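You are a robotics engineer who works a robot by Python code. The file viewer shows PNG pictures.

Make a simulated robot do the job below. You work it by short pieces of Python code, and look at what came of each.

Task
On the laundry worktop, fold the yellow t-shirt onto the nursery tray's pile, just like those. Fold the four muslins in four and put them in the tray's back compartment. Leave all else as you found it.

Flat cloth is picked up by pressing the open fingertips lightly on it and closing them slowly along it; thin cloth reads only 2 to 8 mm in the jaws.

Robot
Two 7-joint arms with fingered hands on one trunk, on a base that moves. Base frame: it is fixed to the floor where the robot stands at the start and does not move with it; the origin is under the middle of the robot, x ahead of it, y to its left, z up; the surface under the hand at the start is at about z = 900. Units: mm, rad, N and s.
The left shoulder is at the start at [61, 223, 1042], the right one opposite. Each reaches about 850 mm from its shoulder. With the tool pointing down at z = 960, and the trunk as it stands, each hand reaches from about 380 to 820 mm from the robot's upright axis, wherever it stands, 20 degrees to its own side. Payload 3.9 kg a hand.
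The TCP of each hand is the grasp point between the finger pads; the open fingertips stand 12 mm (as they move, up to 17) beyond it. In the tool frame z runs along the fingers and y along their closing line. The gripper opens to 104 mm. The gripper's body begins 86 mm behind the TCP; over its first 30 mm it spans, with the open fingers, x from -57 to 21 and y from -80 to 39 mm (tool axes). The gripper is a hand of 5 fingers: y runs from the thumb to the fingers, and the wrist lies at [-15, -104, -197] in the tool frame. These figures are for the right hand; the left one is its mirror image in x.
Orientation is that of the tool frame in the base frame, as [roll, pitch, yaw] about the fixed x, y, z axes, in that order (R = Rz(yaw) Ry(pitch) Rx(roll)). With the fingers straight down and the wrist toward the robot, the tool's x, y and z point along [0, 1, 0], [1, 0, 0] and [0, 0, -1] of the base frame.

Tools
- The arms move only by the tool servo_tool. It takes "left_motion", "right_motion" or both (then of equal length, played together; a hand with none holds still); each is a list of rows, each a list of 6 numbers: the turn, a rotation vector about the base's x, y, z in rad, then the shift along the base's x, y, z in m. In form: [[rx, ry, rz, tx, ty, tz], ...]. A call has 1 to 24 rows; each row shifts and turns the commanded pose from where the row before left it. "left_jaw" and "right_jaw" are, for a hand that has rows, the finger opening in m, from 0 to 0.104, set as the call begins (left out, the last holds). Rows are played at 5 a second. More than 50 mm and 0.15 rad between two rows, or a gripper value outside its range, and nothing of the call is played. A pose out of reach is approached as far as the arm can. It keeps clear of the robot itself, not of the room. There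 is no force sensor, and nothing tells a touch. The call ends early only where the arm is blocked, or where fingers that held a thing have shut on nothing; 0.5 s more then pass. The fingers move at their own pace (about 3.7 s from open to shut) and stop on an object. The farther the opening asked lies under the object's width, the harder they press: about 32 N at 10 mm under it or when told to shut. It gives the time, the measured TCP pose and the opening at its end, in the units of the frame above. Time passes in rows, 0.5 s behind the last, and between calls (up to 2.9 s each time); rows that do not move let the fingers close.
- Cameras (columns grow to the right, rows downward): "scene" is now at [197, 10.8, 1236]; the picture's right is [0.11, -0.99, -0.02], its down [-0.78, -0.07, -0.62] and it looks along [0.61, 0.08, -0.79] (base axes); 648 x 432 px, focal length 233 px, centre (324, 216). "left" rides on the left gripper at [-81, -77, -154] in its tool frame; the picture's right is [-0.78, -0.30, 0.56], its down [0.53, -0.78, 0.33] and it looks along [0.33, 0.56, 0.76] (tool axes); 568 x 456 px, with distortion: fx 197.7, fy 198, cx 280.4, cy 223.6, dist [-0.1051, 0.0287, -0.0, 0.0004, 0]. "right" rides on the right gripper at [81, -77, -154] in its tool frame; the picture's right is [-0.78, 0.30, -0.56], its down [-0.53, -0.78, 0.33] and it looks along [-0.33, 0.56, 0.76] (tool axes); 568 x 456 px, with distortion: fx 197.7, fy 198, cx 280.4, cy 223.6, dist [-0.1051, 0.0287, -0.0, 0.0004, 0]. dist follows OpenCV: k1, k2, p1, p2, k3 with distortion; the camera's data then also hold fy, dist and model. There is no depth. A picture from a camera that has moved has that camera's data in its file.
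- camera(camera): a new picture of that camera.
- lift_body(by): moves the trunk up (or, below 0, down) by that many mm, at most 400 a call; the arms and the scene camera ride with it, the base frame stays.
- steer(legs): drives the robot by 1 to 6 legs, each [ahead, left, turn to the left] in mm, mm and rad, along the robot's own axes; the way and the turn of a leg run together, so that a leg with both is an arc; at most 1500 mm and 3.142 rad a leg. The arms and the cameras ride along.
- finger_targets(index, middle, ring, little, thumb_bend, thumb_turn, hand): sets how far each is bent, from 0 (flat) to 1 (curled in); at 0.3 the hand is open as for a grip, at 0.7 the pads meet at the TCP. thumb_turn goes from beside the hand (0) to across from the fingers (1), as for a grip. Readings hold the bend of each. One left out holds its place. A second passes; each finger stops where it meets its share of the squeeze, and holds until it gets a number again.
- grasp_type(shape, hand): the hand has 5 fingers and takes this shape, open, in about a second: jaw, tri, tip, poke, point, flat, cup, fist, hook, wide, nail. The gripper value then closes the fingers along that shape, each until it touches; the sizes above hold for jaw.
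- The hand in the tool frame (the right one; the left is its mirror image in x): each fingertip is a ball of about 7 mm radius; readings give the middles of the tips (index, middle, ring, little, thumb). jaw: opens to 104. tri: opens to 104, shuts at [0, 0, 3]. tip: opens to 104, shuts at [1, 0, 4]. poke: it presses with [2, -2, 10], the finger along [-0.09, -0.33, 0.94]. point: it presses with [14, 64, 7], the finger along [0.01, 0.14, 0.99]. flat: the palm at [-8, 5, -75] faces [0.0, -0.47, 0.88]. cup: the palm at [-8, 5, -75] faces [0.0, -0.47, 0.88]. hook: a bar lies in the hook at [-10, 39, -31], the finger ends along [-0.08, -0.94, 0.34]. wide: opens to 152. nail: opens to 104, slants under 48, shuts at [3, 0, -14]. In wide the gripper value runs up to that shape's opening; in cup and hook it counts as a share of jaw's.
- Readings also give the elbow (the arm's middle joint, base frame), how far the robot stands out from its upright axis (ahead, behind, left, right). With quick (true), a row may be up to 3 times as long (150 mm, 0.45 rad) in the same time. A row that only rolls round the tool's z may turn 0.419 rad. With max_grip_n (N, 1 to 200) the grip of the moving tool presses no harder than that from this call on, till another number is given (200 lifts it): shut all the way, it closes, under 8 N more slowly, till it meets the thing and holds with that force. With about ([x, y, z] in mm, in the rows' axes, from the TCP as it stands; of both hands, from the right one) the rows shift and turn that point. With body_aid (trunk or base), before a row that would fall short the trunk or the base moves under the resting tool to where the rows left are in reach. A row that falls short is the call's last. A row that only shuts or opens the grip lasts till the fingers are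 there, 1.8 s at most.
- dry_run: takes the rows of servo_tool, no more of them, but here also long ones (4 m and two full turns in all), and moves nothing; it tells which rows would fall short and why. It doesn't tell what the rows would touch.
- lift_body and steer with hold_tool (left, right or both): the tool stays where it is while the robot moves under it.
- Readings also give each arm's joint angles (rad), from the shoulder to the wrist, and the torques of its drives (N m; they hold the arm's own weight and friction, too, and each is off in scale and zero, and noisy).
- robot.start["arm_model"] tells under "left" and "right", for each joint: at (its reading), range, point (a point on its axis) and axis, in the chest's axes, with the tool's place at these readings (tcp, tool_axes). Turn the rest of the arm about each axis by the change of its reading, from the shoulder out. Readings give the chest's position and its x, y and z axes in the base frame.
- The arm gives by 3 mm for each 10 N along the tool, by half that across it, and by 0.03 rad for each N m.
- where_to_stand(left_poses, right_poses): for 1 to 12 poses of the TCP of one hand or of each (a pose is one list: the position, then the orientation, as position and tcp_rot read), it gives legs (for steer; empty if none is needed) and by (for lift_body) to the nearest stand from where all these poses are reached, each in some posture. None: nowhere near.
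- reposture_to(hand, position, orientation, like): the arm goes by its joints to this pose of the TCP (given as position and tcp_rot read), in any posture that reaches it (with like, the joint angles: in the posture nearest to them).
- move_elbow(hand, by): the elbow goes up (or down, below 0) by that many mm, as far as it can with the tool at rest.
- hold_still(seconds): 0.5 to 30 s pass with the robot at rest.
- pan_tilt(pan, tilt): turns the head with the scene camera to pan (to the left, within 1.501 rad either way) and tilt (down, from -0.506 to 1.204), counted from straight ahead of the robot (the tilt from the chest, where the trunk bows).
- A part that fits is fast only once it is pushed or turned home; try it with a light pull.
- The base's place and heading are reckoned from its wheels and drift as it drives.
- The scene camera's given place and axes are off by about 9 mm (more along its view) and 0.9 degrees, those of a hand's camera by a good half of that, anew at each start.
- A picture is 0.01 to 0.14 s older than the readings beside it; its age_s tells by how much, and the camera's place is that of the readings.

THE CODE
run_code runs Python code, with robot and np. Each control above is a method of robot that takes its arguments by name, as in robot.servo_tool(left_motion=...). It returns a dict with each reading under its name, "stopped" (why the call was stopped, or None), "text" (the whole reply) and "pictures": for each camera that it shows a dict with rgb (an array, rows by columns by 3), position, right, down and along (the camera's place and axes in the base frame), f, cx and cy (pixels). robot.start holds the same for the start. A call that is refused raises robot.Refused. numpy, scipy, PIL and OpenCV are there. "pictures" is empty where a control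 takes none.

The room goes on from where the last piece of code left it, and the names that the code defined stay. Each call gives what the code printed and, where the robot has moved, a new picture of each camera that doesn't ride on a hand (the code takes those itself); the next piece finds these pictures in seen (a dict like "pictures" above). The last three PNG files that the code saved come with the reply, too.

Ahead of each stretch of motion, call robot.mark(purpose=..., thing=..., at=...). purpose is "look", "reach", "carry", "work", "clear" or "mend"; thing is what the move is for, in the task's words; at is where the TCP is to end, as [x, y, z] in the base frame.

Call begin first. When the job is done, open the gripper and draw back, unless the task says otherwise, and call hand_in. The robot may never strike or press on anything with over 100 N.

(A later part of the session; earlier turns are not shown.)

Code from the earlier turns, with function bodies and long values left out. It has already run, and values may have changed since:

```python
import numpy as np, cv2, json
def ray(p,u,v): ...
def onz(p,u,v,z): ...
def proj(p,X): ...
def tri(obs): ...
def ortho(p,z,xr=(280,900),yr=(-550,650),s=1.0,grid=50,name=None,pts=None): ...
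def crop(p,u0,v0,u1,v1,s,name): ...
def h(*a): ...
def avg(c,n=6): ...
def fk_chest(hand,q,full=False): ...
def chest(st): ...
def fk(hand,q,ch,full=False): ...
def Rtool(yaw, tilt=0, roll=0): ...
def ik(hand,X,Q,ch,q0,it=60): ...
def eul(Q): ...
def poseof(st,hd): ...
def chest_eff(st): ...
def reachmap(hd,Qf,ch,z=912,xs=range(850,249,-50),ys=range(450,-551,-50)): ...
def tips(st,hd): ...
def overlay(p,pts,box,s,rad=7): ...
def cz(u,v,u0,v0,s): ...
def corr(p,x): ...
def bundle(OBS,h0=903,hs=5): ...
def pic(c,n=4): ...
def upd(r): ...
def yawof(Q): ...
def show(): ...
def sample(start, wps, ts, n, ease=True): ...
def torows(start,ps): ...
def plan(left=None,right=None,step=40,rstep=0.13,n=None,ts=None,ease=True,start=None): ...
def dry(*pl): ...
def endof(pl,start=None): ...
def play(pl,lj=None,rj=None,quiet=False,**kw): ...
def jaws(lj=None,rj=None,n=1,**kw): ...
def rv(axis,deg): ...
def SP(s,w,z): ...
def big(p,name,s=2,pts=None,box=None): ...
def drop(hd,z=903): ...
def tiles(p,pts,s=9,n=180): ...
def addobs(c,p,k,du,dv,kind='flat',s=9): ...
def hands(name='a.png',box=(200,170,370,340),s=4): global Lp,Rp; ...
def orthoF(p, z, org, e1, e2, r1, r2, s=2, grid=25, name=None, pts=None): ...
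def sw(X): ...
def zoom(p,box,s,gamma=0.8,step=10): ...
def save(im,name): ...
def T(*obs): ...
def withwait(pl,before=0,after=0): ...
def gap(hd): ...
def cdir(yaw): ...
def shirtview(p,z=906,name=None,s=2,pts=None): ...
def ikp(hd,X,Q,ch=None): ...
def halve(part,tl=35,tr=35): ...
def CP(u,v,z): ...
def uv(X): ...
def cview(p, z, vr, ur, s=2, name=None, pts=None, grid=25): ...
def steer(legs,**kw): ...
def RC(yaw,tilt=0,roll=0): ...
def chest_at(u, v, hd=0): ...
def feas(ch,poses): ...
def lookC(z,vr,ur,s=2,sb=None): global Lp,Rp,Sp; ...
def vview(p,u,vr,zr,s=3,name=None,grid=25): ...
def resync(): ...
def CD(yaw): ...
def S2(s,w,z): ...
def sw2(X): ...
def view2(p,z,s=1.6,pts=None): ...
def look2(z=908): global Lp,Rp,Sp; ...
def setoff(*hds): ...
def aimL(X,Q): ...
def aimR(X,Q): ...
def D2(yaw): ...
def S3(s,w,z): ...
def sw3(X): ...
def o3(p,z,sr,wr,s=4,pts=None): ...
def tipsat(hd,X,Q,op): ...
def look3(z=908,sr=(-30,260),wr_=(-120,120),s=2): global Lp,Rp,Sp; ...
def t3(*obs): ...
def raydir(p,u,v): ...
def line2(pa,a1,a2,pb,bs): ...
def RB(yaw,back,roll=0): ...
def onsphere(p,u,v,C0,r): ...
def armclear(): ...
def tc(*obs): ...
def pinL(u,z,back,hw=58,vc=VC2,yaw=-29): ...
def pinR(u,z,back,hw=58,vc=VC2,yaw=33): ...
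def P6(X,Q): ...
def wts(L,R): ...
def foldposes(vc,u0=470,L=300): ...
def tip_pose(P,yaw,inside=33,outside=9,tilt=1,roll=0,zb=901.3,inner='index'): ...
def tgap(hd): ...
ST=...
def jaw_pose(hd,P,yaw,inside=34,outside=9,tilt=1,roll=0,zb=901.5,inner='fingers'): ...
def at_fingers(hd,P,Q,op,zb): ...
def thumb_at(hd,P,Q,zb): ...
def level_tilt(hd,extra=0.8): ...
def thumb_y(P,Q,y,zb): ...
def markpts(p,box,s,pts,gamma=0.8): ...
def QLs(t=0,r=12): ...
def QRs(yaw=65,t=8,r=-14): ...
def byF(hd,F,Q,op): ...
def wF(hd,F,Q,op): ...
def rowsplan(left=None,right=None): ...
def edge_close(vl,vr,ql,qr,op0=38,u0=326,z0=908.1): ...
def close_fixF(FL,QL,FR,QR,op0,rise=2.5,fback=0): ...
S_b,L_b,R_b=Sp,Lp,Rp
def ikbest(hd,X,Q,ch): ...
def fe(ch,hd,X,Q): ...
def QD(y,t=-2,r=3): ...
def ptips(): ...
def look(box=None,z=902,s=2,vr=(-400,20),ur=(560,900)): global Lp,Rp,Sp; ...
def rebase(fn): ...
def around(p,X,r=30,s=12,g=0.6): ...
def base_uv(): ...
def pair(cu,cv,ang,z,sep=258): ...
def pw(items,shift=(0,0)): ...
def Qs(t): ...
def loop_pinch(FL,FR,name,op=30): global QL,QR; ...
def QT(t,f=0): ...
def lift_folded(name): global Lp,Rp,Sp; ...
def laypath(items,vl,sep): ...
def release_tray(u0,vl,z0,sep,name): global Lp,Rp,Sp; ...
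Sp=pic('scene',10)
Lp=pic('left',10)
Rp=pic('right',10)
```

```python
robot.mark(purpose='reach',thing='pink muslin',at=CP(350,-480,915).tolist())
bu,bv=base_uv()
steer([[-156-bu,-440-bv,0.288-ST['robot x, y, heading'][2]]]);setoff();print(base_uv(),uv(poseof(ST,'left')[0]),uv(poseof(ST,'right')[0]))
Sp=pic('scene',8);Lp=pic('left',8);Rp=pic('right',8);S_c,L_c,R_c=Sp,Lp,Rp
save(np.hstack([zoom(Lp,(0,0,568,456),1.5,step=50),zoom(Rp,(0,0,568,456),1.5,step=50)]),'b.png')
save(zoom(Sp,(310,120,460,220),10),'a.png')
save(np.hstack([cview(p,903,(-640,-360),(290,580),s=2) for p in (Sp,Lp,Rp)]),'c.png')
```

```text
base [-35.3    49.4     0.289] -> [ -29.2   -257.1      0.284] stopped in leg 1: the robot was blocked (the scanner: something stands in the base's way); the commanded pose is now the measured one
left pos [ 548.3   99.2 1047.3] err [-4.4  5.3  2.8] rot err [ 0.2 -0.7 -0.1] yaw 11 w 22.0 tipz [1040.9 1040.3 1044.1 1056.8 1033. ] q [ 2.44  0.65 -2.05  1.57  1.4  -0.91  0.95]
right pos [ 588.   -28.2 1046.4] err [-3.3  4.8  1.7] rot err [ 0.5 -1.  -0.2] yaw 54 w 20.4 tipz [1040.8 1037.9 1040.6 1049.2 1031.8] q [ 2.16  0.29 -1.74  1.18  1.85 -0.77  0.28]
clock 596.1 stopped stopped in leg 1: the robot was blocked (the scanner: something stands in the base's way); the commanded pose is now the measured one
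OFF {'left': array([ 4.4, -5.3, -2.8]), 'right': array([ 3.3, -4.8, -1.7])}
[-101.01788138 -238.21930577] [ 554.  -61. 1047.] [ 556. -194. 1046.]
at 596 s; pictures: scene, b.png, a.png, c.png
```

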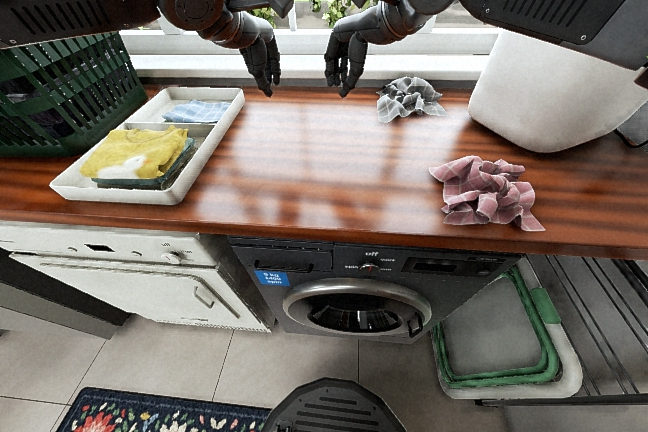

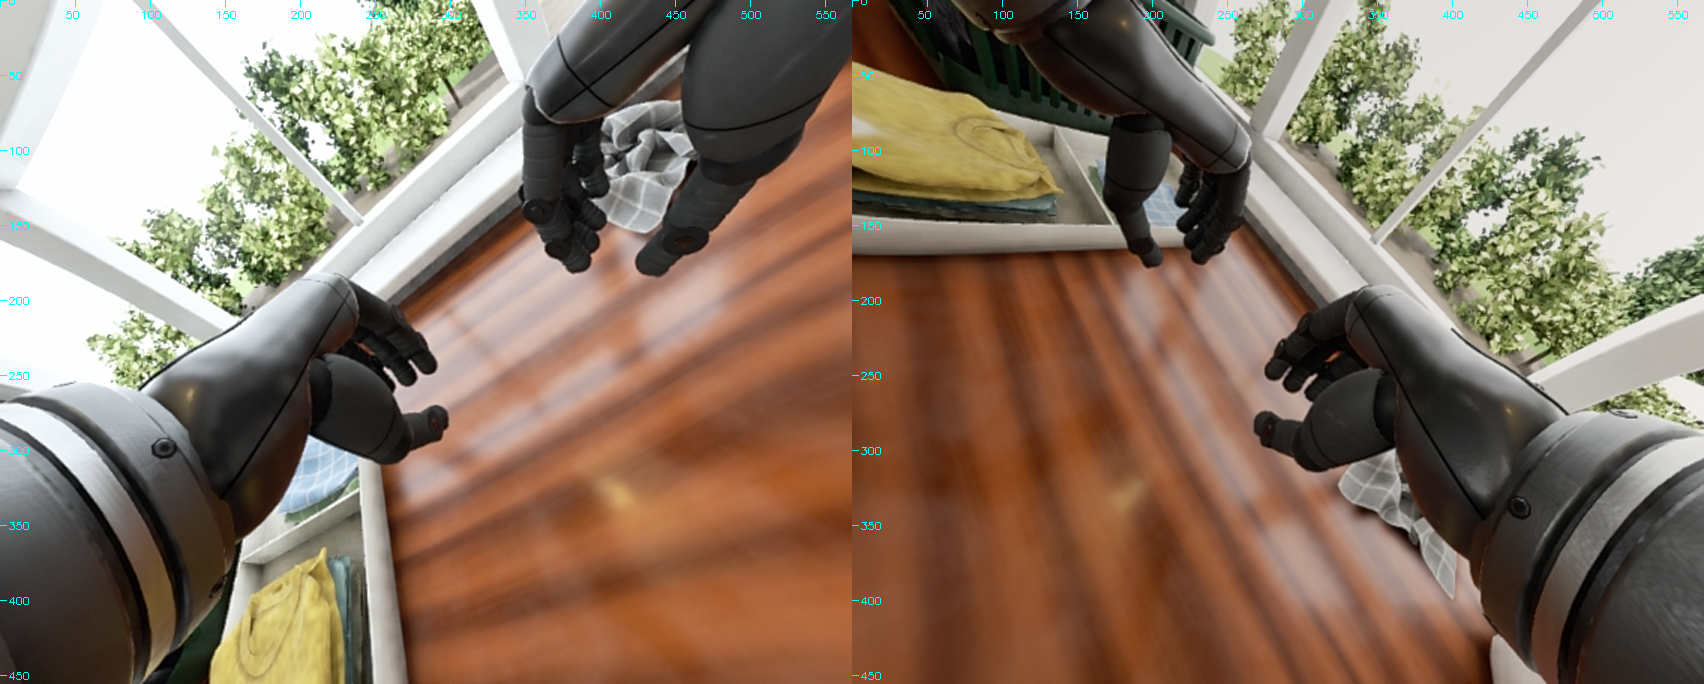

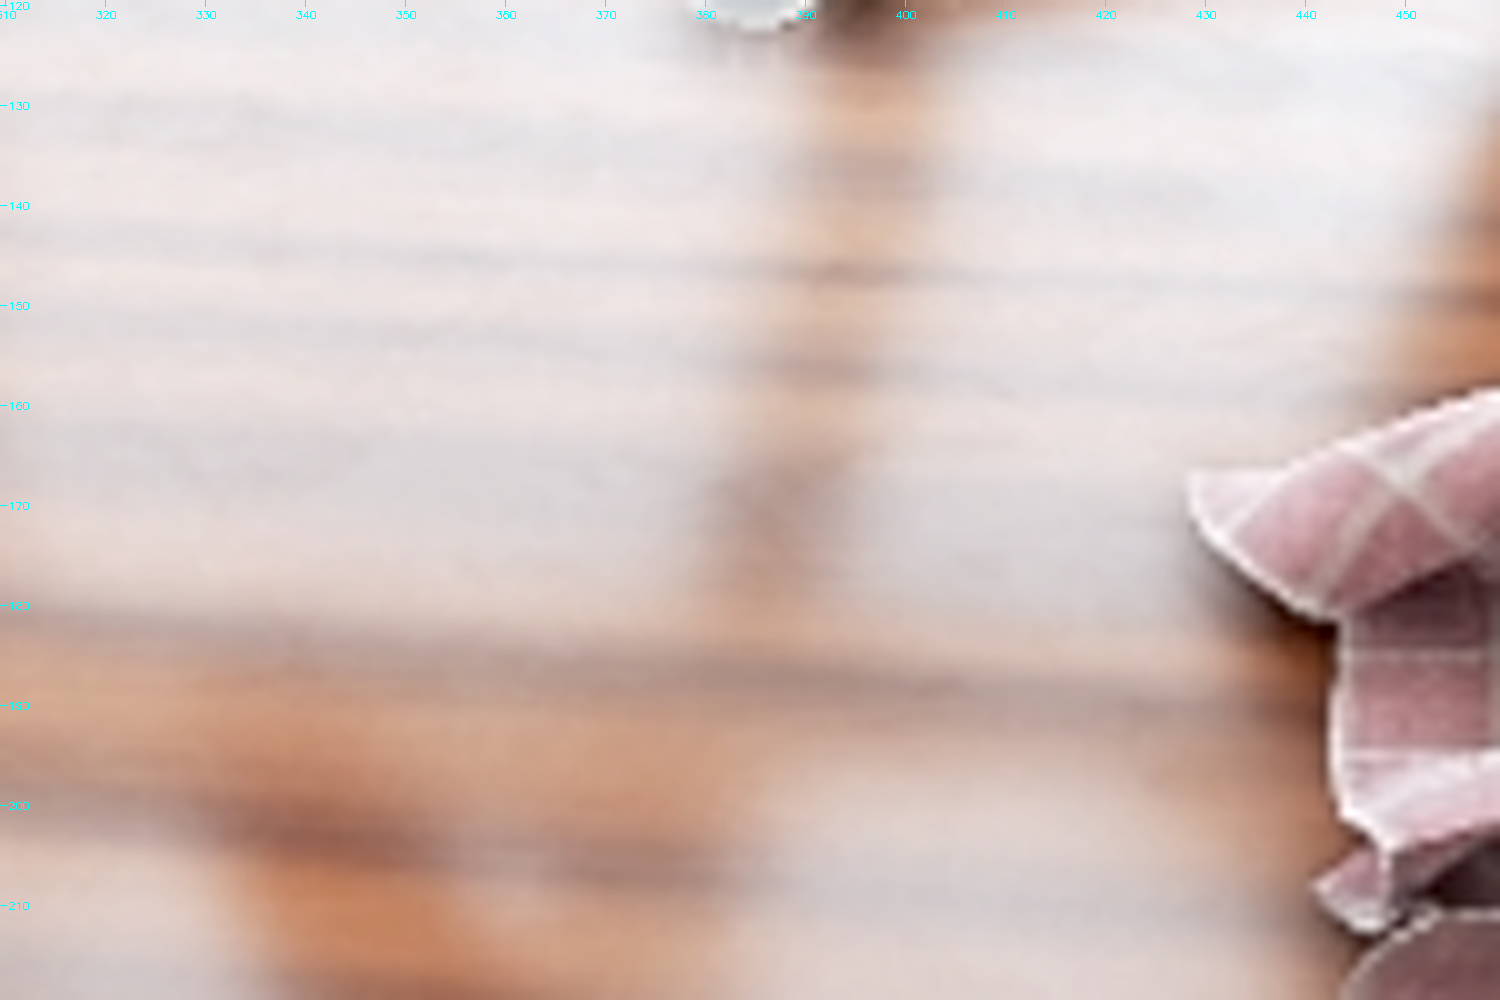

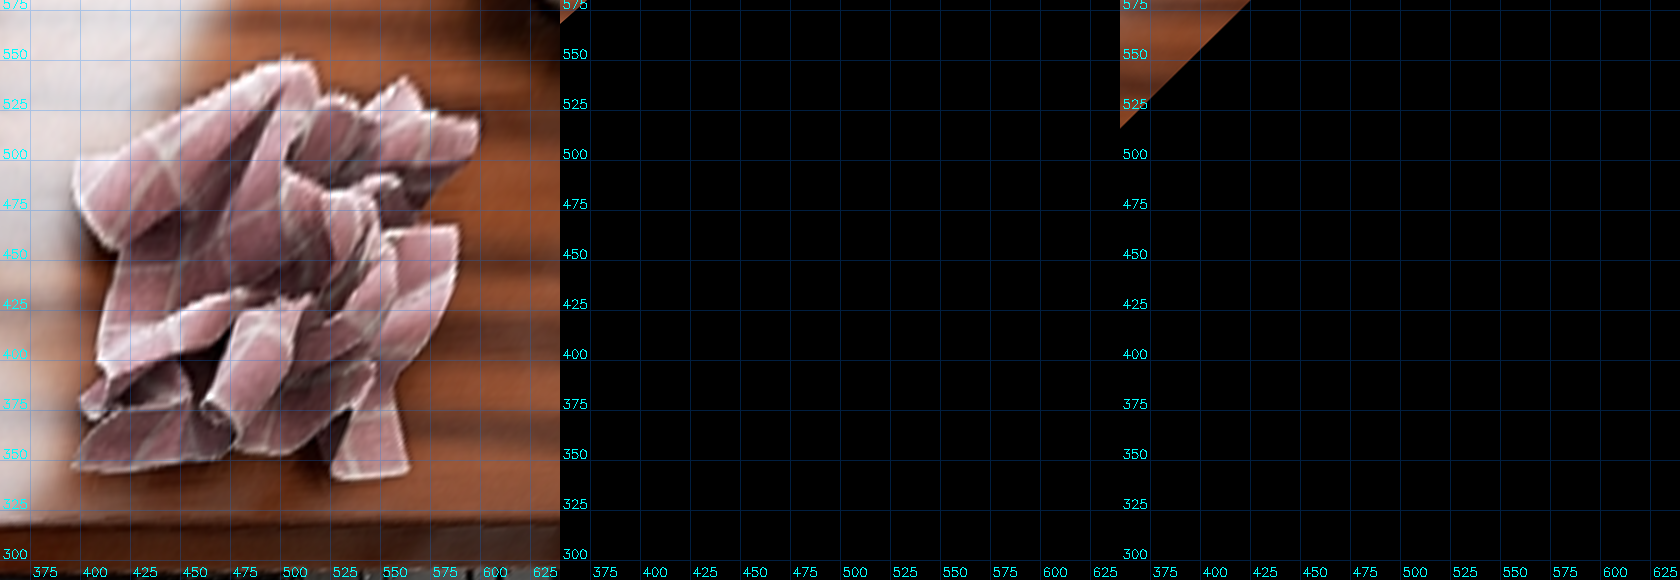

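```python
print(ST['text'][-900:])
robot.mark(purpose='look',thing='floor to the right')
r=robot.pan_tilt(pan=-1.35,tilt=1.0);upd(r)
Sx=pic('scene',4);save(zoom(Sx,(0,0,648,432),2,step=50),'a.png')
save(cview(Sx,0,(-1400,0),(-900,500),s=0.7,grid=100),'b.png')
```

```text
212.0, 1205.0]
right_position: [588.0, -28.2, 1046.4]
right_tcp_rot: [2.881, -0.13, 2.55]
right_grip_width: 20.4
right_shape: jaw
right_bend: [0.63, 0.62, 0.62, 0.62, 0.62, 1.0]
right_fingertips: [[5.9, 17.6, 4.0], [-11.7, 16.4, 4.4], [-27.2, 17.6, -0.2], [-43.2, 18.7, -11.1], [-0.1, -18.7, 2.9]]
right_joint angles: [2.157, 0.291, -1.735, 1.182, 1.848, -0.768, 0.284]
right_joint torques: [19.22, 0.88, 7.35, -2.46, -0.17, 0.91, 0.1]
right_elbow: [394.0, -444.0, 1164.0]
trunk travel left (down, up): [-166.0, 225.0]
robot x, y, heading: [-29.2, -257.1, 0.284]
stands out: [720.0, 430.0, 490.0, 370.0]
chest position: [-7.5, -249.9, 1052.3]
chest axes: [[0.9435, 0.2765, -0.1827], [-0.2813, 0.9596, -0.0008], [0.1751, 0.0521, 0.9832]]
head pan, tilt: [0.11, 0.707]
stopped in leg 1: the robot was blocked (the scanner: something stands in the base's way); the commanded pose is now the measured one
at 598 s; pictures: scene, a.png, b.png
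```

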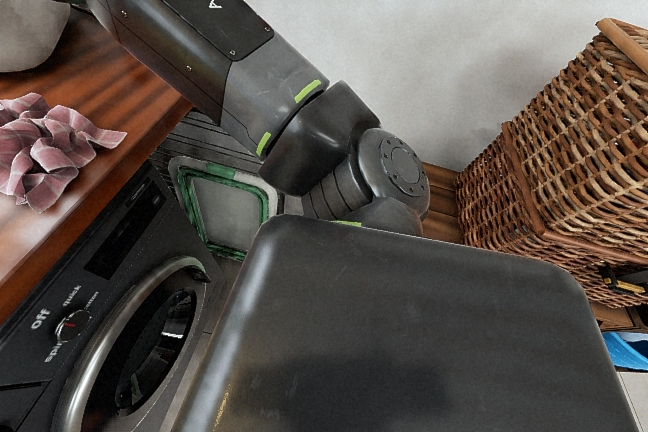

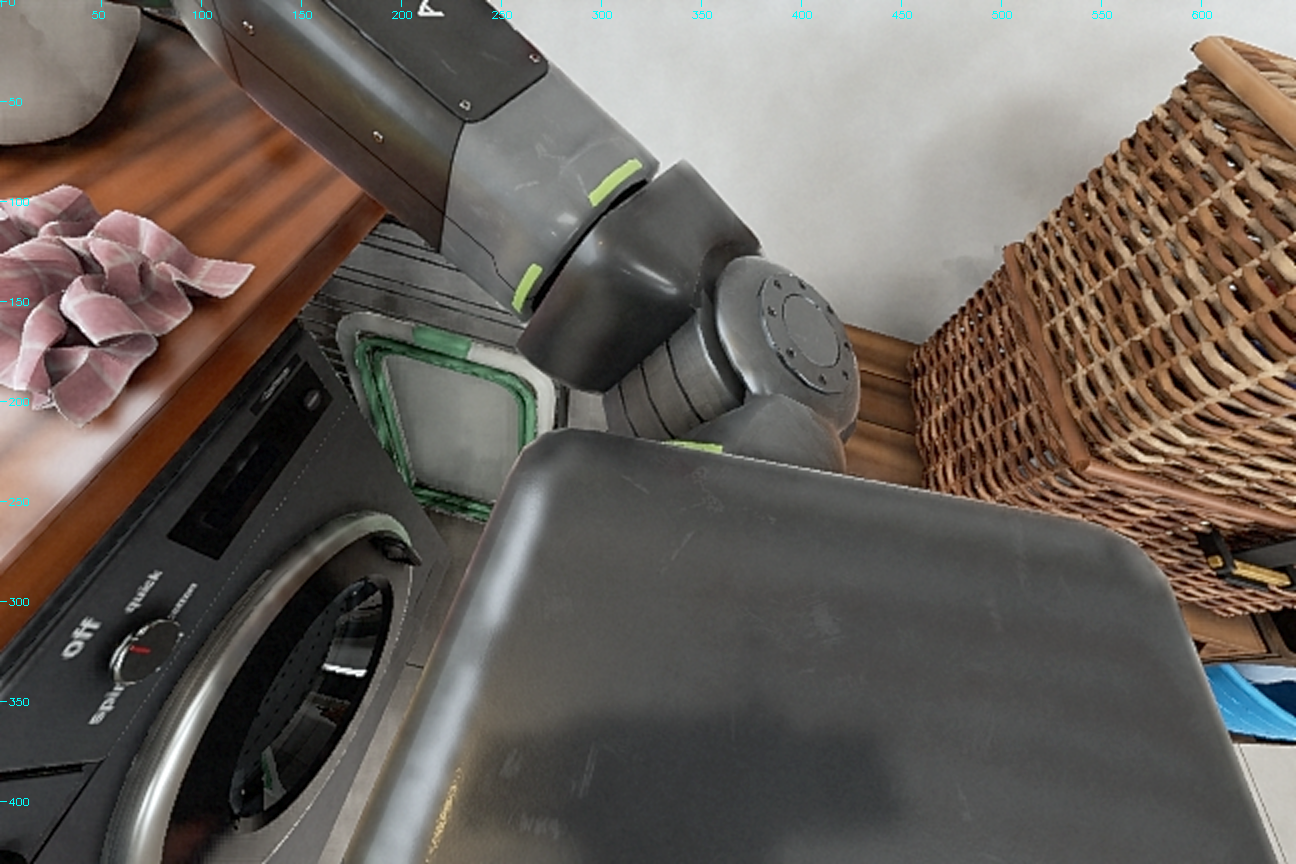

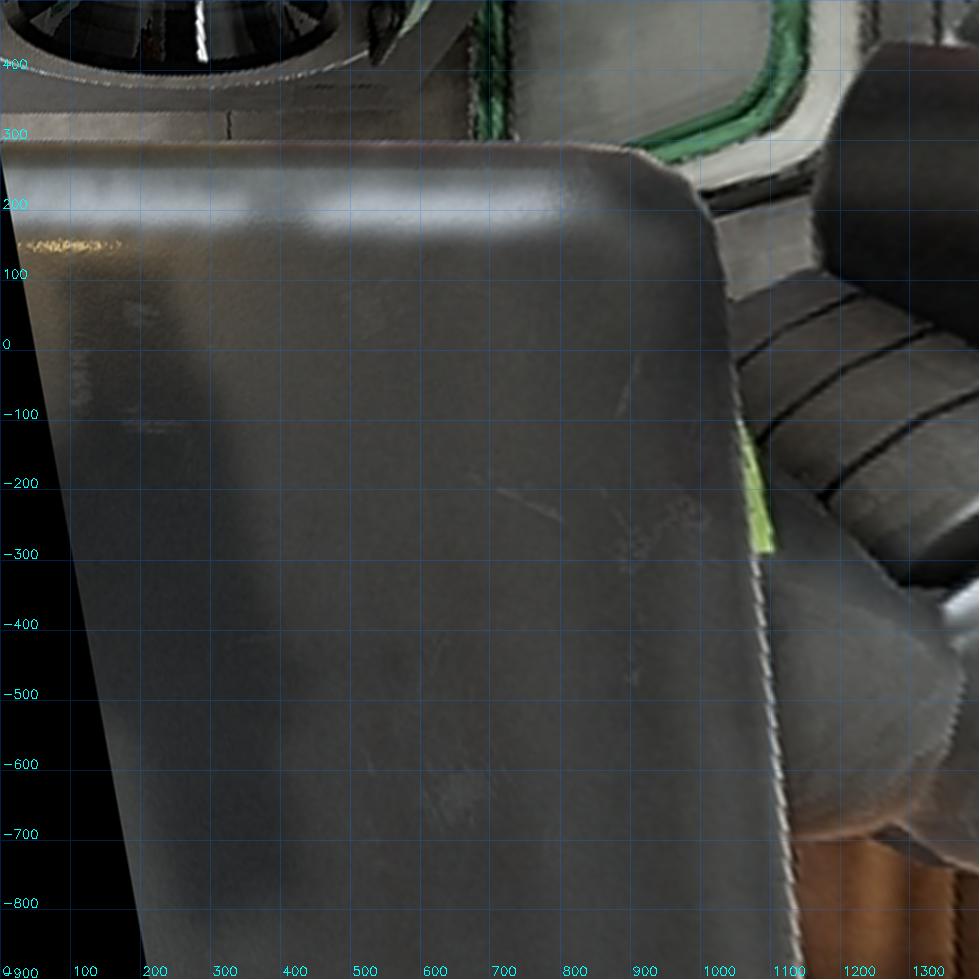

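```python
print('floor',[uv(onz(Sx,*p,0)) for p in [(620,372),(645,371)]])
for z in (400,450,500): print('bench top',z,[uv(onz(Sx,*p,z)) for p in [(425,162),(458,172),(460,230),(605,330),(620,308)]])
for z in (700,800,900): print('basket1 top',z,[uv(onz(Sx,*p,z)) for p in [(505,123),(540,235),(640,262)]])
for z in (1050,1150,1200): print('basket2 top',z,[uv(onz(Sx,*p,z)) for p in [(600,20),(645,62)]])
r=robot.pan_tilt(pan=0.0,tilt=0.707);upd(r)
print(uv(np.array(ST['right_elbow'])),uv(np.array(ST['left_elbow'])))
```

```text
floor [array([-1831.,  -628.,     0.]), array([-2003.,  -669.,     0.])]
bench top 400 [array([ -491., -1332.,   400.]), array([ -680., -1330.,   400.]), array([-652., -953.,  400.]), array([-1239.,  -670.,   400.]), array([-1364.,  -786.,   400.])]
bench top 450 [array([ -461., -1270.,   450.]), array([ -638., -1268.,   450.]), array([-613., -915.,  450.]), array([-1164.,  -648.,   450.]), array([-1281.,  -757.,   450.])]
bench top 500 [array([ -431., -1208.,   500.]), array([ -597., -1206.,   500.]), array([-573., -876.,  500.]), array([-1089.,  -627.,   500.]), array([-1198.,  -729.,   500.])]
basket1 top 700 [array([ -690., -1357.,   700.]), array([-684., -787.,  700.]), array([-1027.,  -795.,   700.])]
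basket1 top 800 [array([ -559., -1157.,   800.]), array([-554., -697.,  800.]), array([-831., -703.,  800.])]
basket1 top 900 [array([-427., -958.,  900.]), array([-423., -606.,  900.]), array([-635., -611.,  900.])]
basket2 top 1050 [array([ -747., -1472.,  1050.]), array([ -741., -1167.,  1050.])]
basket2 top 1150 [array([-317., -804., 1150.]), array([-314., -675., 1150.])]
basket2 top 1200 [array([-102., -470., 1200.]), array([-101., -429., 1200.])]
[ 252. -538. 1164.] [ 175.  169. 1205.]
at 600 s; pictures: scene
```

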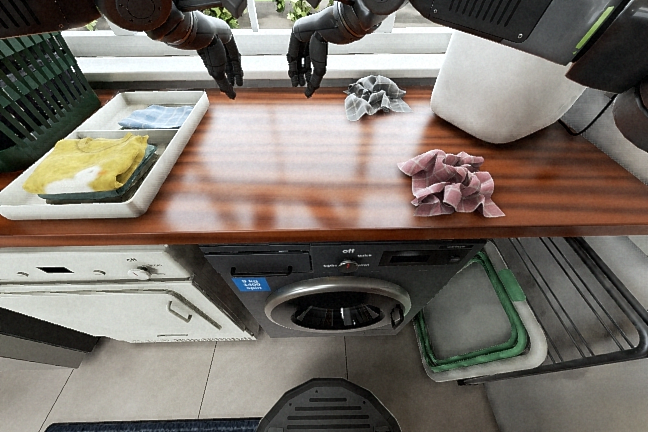

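```python
robot.mark(purpose='reach',thing='pink muslin',at=CP(350,-480,915).tolist())
bu,bv=base_uv()
steer([[-155-bu,-208-bv,0.288-ST['robot x, y, heading'][2]]]);setoff();print(base_uv(),uv(poseof(ST,'left')[0]),uv(poseof(ST,'right')[0]))
op=38;QL=RC(-55,-2,-3);QR=RC(15,-2,3)
pl=plan(left=[aimL(CP(420,-250,1015),RC(-35,5,-2)),wF('left',(352,-410,968),QL,op)],right=[aimR(CP(430,-400,1020),RC(28,5,5)),wF('right',(350,-552,968),QR,op)],step=40)
if dry(pl):
    play(pl,lj=op,rj=op);setoff();ptips()
    Sp=pic('scene',8);Lp=pic('left',8);Rp=pic('right',8)
    save(np.hstack([zoom(Lp,(140,90,420,340),3,step=20),zoom(Rp,(110,90,390,340),3,step=20)]),'b.png')
    save(np.hstack([cview(p,903,(-640,-360),(290,560),s=3) for p in (Lp,Rp)]),'c.png')
```

```text
base [ -29.2   -257.1      0.284] -> [ -90.3   -241.4      0.288] None
left pos [ 487.1  117.  1046.3] err [-3.1  5.1  1.8] rot err [ 0.3 -0.7 -0. ] yaw 11 w 21.6 tipz [1039.9 1039.3 1043.1 1055.8 1032. ] q [ 2.43  0.65 -2.05  1.57  1.4  -0.91  0.94]
right pos [ 527.6  -10.3 1045.3] err [-1.7  4.5  0.6] rot err [ 0.4 -0.8 -0.3] yaw 54 w 20.4 tipz [1039.7 1036.7 1039.4 1048.  1030.8] q [ 2.15  0.29 -1.74  1.18  1.85 -0.77  0.28]
clock 601.6 stopped None
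OFF {'left': array([ 3.1, -5.1, -1.8]), 'right': array([ 1.7, -4.5, -0.6])}
[-155.14272627 -205.81249837] [ 500.  -26. 1046.] [ 503. -160. 1045.]
DRY 14 rows: every row is in reach
left pos [ 432.5 -278.4  972.9] err [-2.9  5.5  1.9] rot err [-0.2 -0.6  0.1] yaw -39 w 39.2 tipz [961.4 960.4 963.  975.  963.2] q [ 2.18 -0.   -1.73  1.36  1.82 -0.92  0.45]
right pos [ 467.8 -441.8  973.2] err [-3.   4.1  1. ] rot err [ 0.1 -1.1  0.3] yaw 32 w 37.6 tipz [962.  961.4 965.  975.4 963.7] q [ 2.43  1.37 -1.91  1.94  1.65 -1.21  0.33]
clock 605.7 stopped None
OFF {'left': array([ 2.9, -5.5, -1.9]), 'right': array([ 3. , -4.1, -1. ])}
left [[345.4, -414.5, 968.4], [359.5, -405.0, 967.4], [373.9, -394.7, 970.0], [387.9, -389.3, 982.0], [320.4, -367.8, 970.2]]
right [[346.2, -544.0, 969.0], [351.1, -558.8, 968.4], [356.0, -575.0, 972.0], [362.1, -590.7, 982.4], [297.4, -563.5, 970.7]]
at 606 s; pictures: scene, b.png, c.png
```

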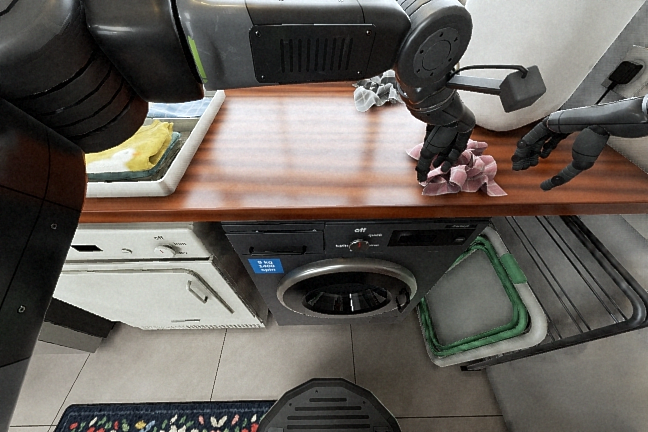

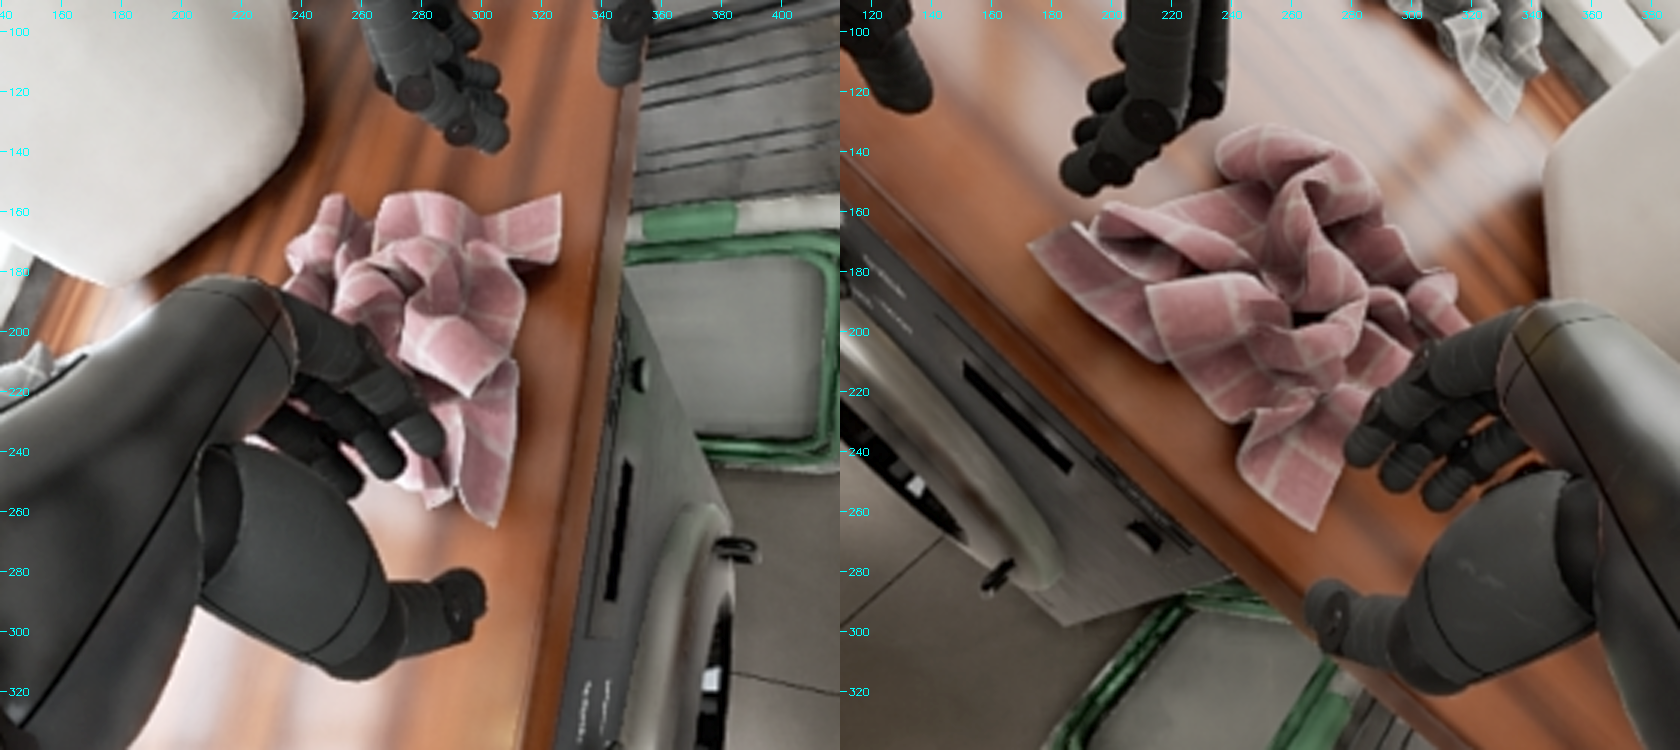

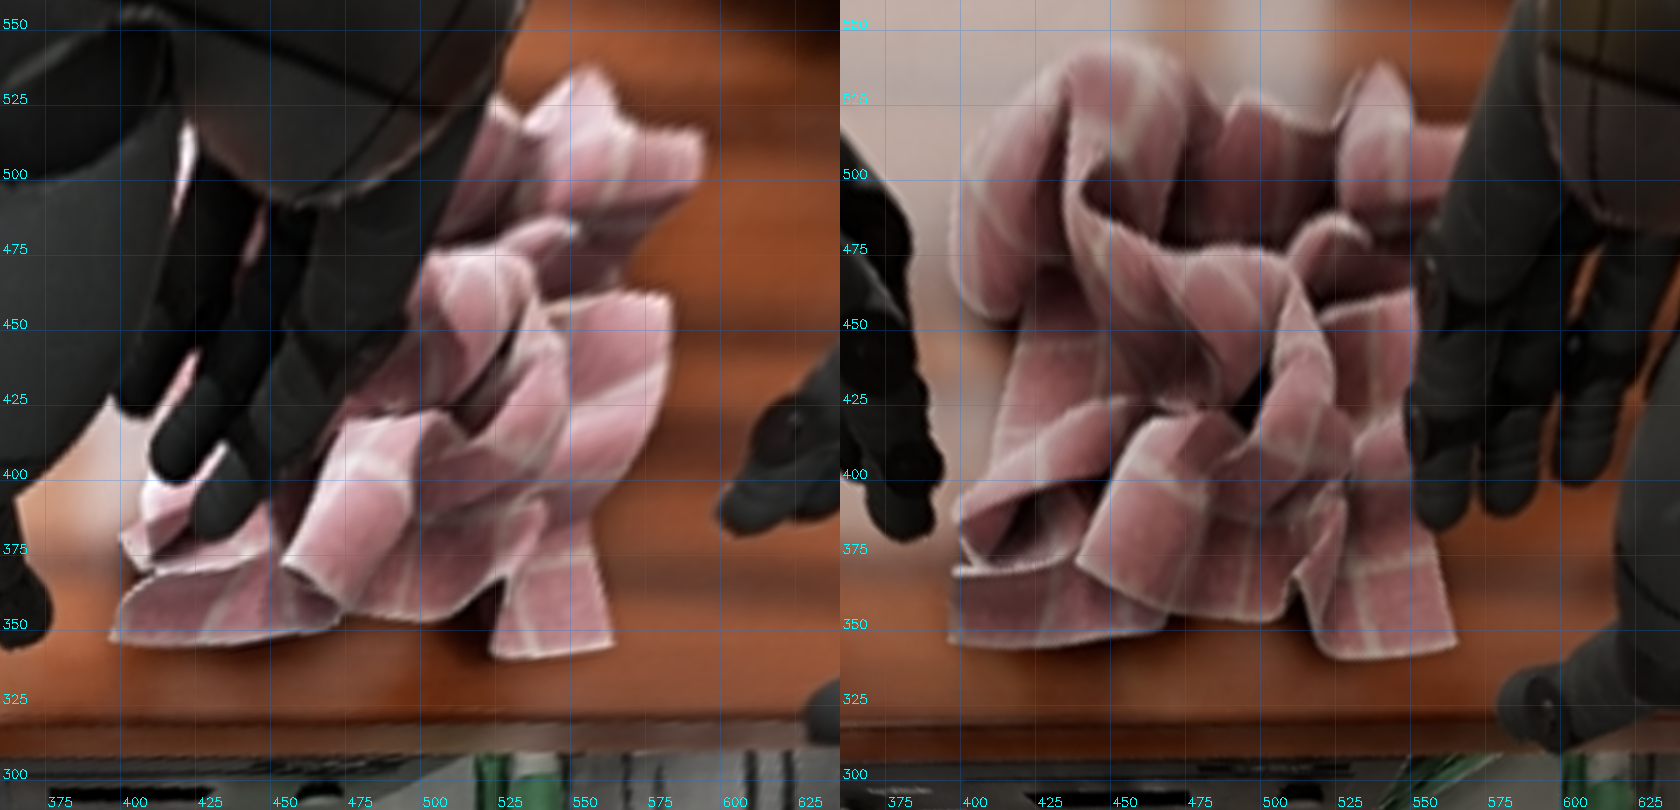

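```python
QL=RC(-24,-2,-2);QR=RC(40,-2,2)
p1=plan(left=[wF('left',(357,-417,928),QL,op),wF('left',(357,-417,907),QL,op)],right=[wF('right',(367,-545,928),QR,op),wF('right',(367,-545,907),QR,op)],n=7,ts=[0.7,1])
p2=plan(left=[wF('left',(345,-365,907),RC(-28,-2,-2),op),wF('left',(332,-297,907),RC(-32,-2,-2),op)],right=[wF('right',(358,-545,907),QR,op),wF('right',(346,-543,907),QR,op)],step=15,start=endof(p1))
if dry(p1,p2):
    play(withwait(p1,after=1),quiet=True);ptips();hands('a.png')
    robot.mark(purpose='work',thing='pink muslin',at=CP(320,-420,913).tolist())
    play(p2);ptips();look(vr=(-640,-230),ur=(270,580))
```

```text
DRY 18 rows: every row is in reach
left [[353.2, -425.2, 909.2], [360.4, -409.8, 908.5], [367.5, -393.6, 911.4], [376.7, -381.9, 923.7], [307.8, -398.0, 910.9]]
right [[361.4, -538.5, 908.7], [372.1, -549.9, 908.3], [383.2, -562.5, 912.1], [395.2, -574.1, 922.9], [325.2, -576.6, 910.3]]
left pos [ 376.7 -186.7  914.1] err [-3.3  4.6  4.2] rot err [-0.5 -1.2  0.2] yaw -15 w 39.2 tipz [902.8 902.1 904.8 917.  904.1] q [ 1.97  0.29 -1.58  1.88  1.23 -1.22  1.14]
right pos [ 469.1 -442.7  913.2] err [-3.7  4.1  2.4] rot err [ 0.6 -0.9 -0.1] yaw 56 w 38.4 tipz [901.9 901.6 905.4 916.1 903.7] q [ 2.28  1.38 -1.95  1.83  1.89 -1.08 -0.28]
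clock 610.4 stopped None
left [[327.0, -304.9, 909.8], [336.2, -290.7, 909.1], [345.4, -275.5, 911.8], [355.9, -265.1, 924.0], [285.6, -271.8, 911.1]]
right [[340.0, -536.8, 908.9], [350.6, -548.2, 908.6], [361.7, -560.8, 912.4], [373.7, -572.5, 923.1], [303.6, -574.8, 910.7]]
at 611 s; pictures: scene, a.png, b.png, c.png
```

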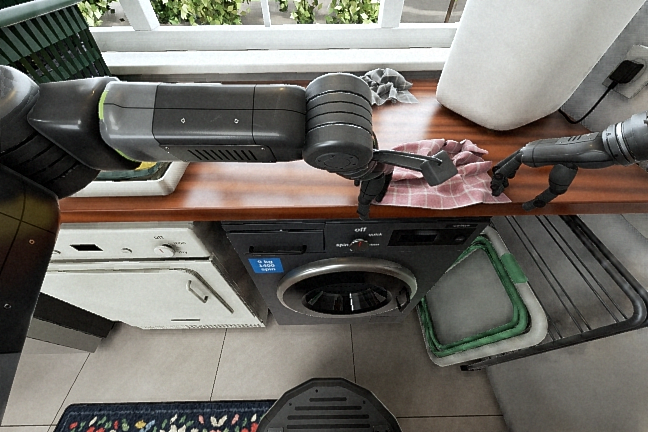

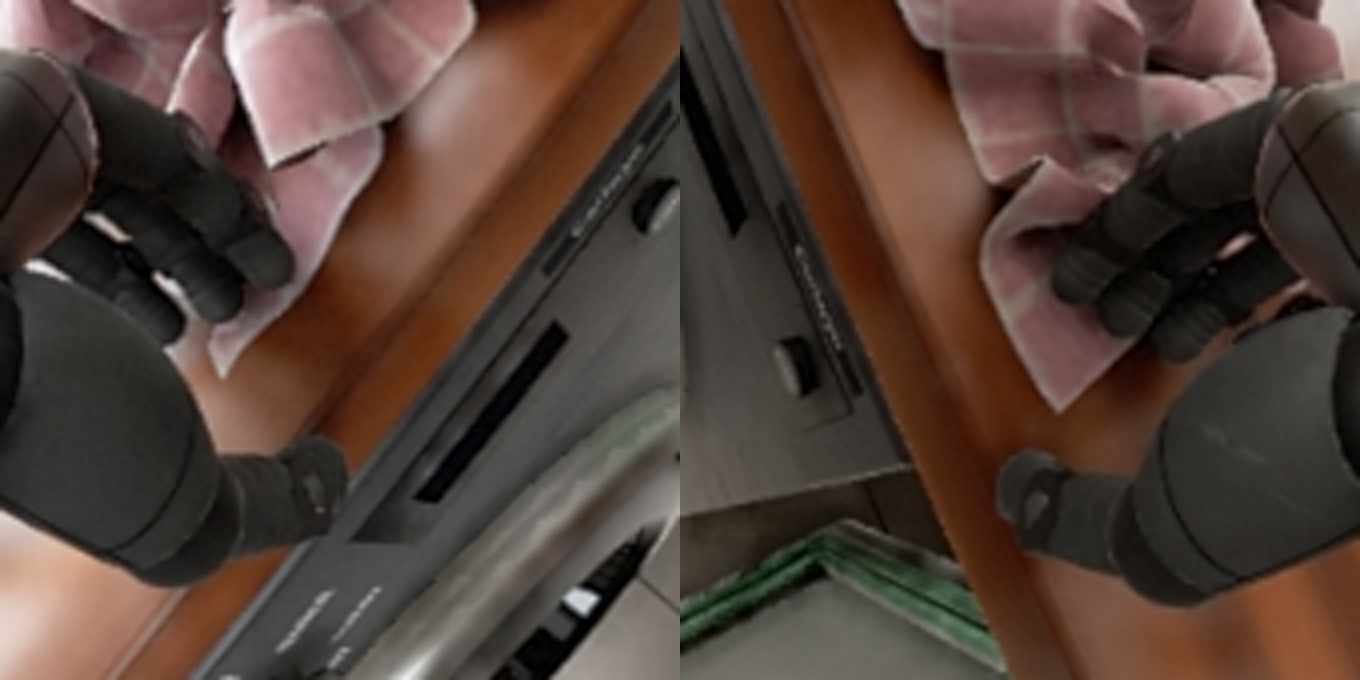

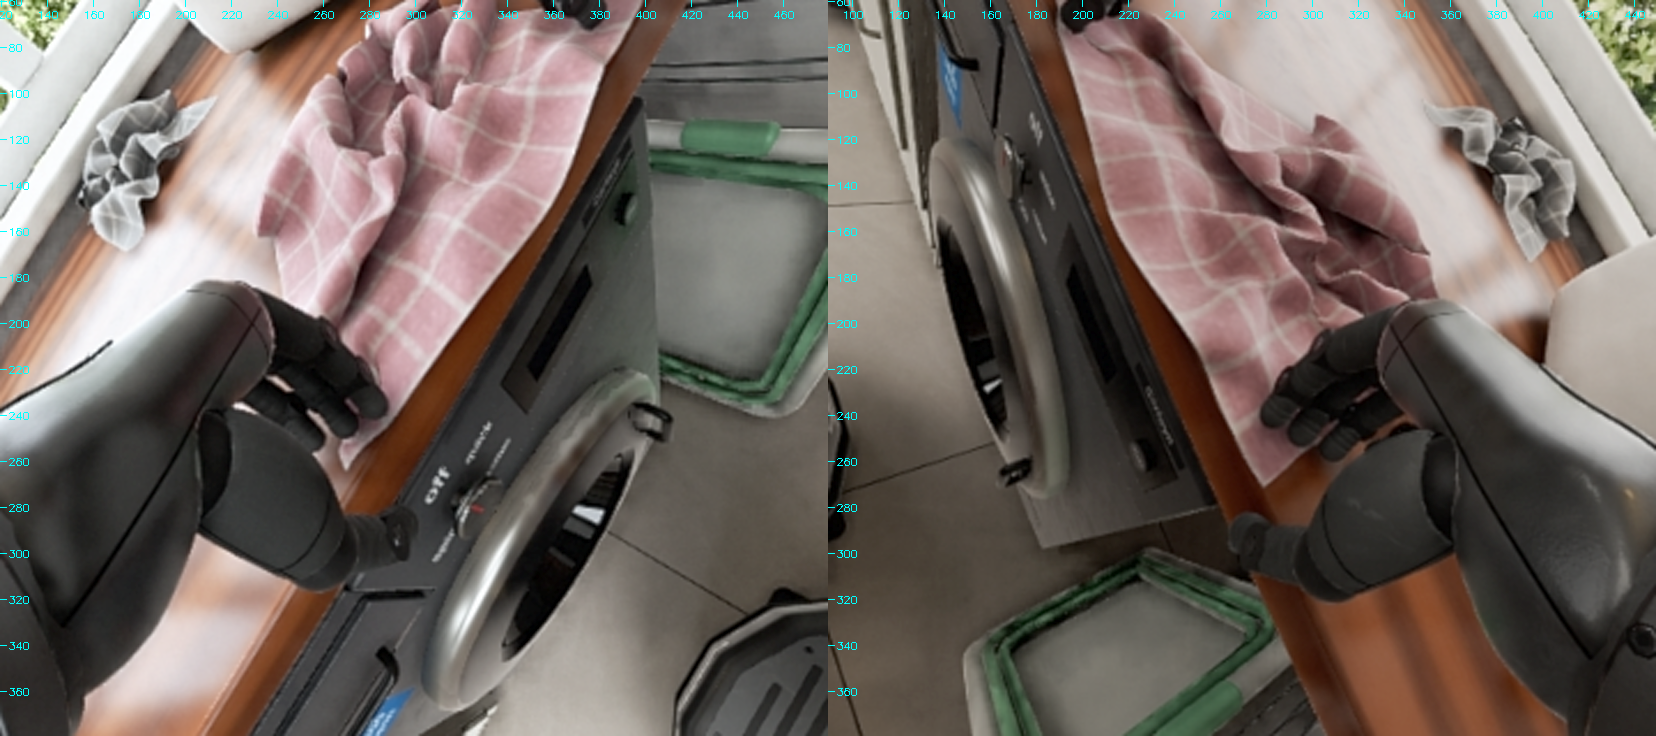

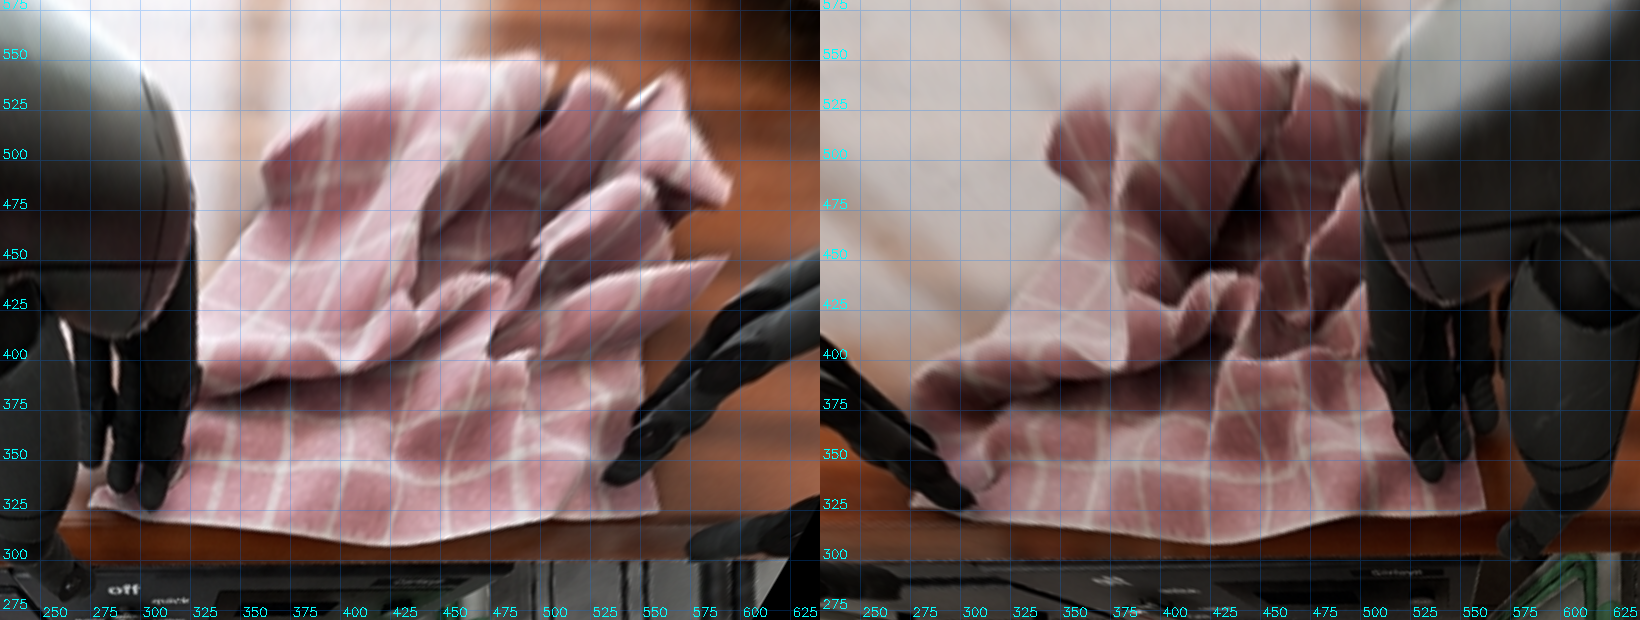

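```python
QL=RC(-40,-2,-1.5)
pl=plan(left=[wF('left',(333,-297,920),RC(-34,-2,-2),op),wF('left',(345,-297,930),QL,op)],n=3)
play(pl,quiet=True)
Sp=pic('scene',8);Lp=pic('left',8);Rp=pic('right',8)
save(np.hstack([zoom(Lp,(220,190,330,290),8),around(Rp,CP(345,-295,905),r=40,s=10,g=0.8)]),'a.png')
save(np.hstack([cview(p,903,(-370,-240),(300,420),s=6) for p in (Lp,Rp)]),'c.png')
```

```text
at 612 s; pictures: scene, a.png, c.png
```

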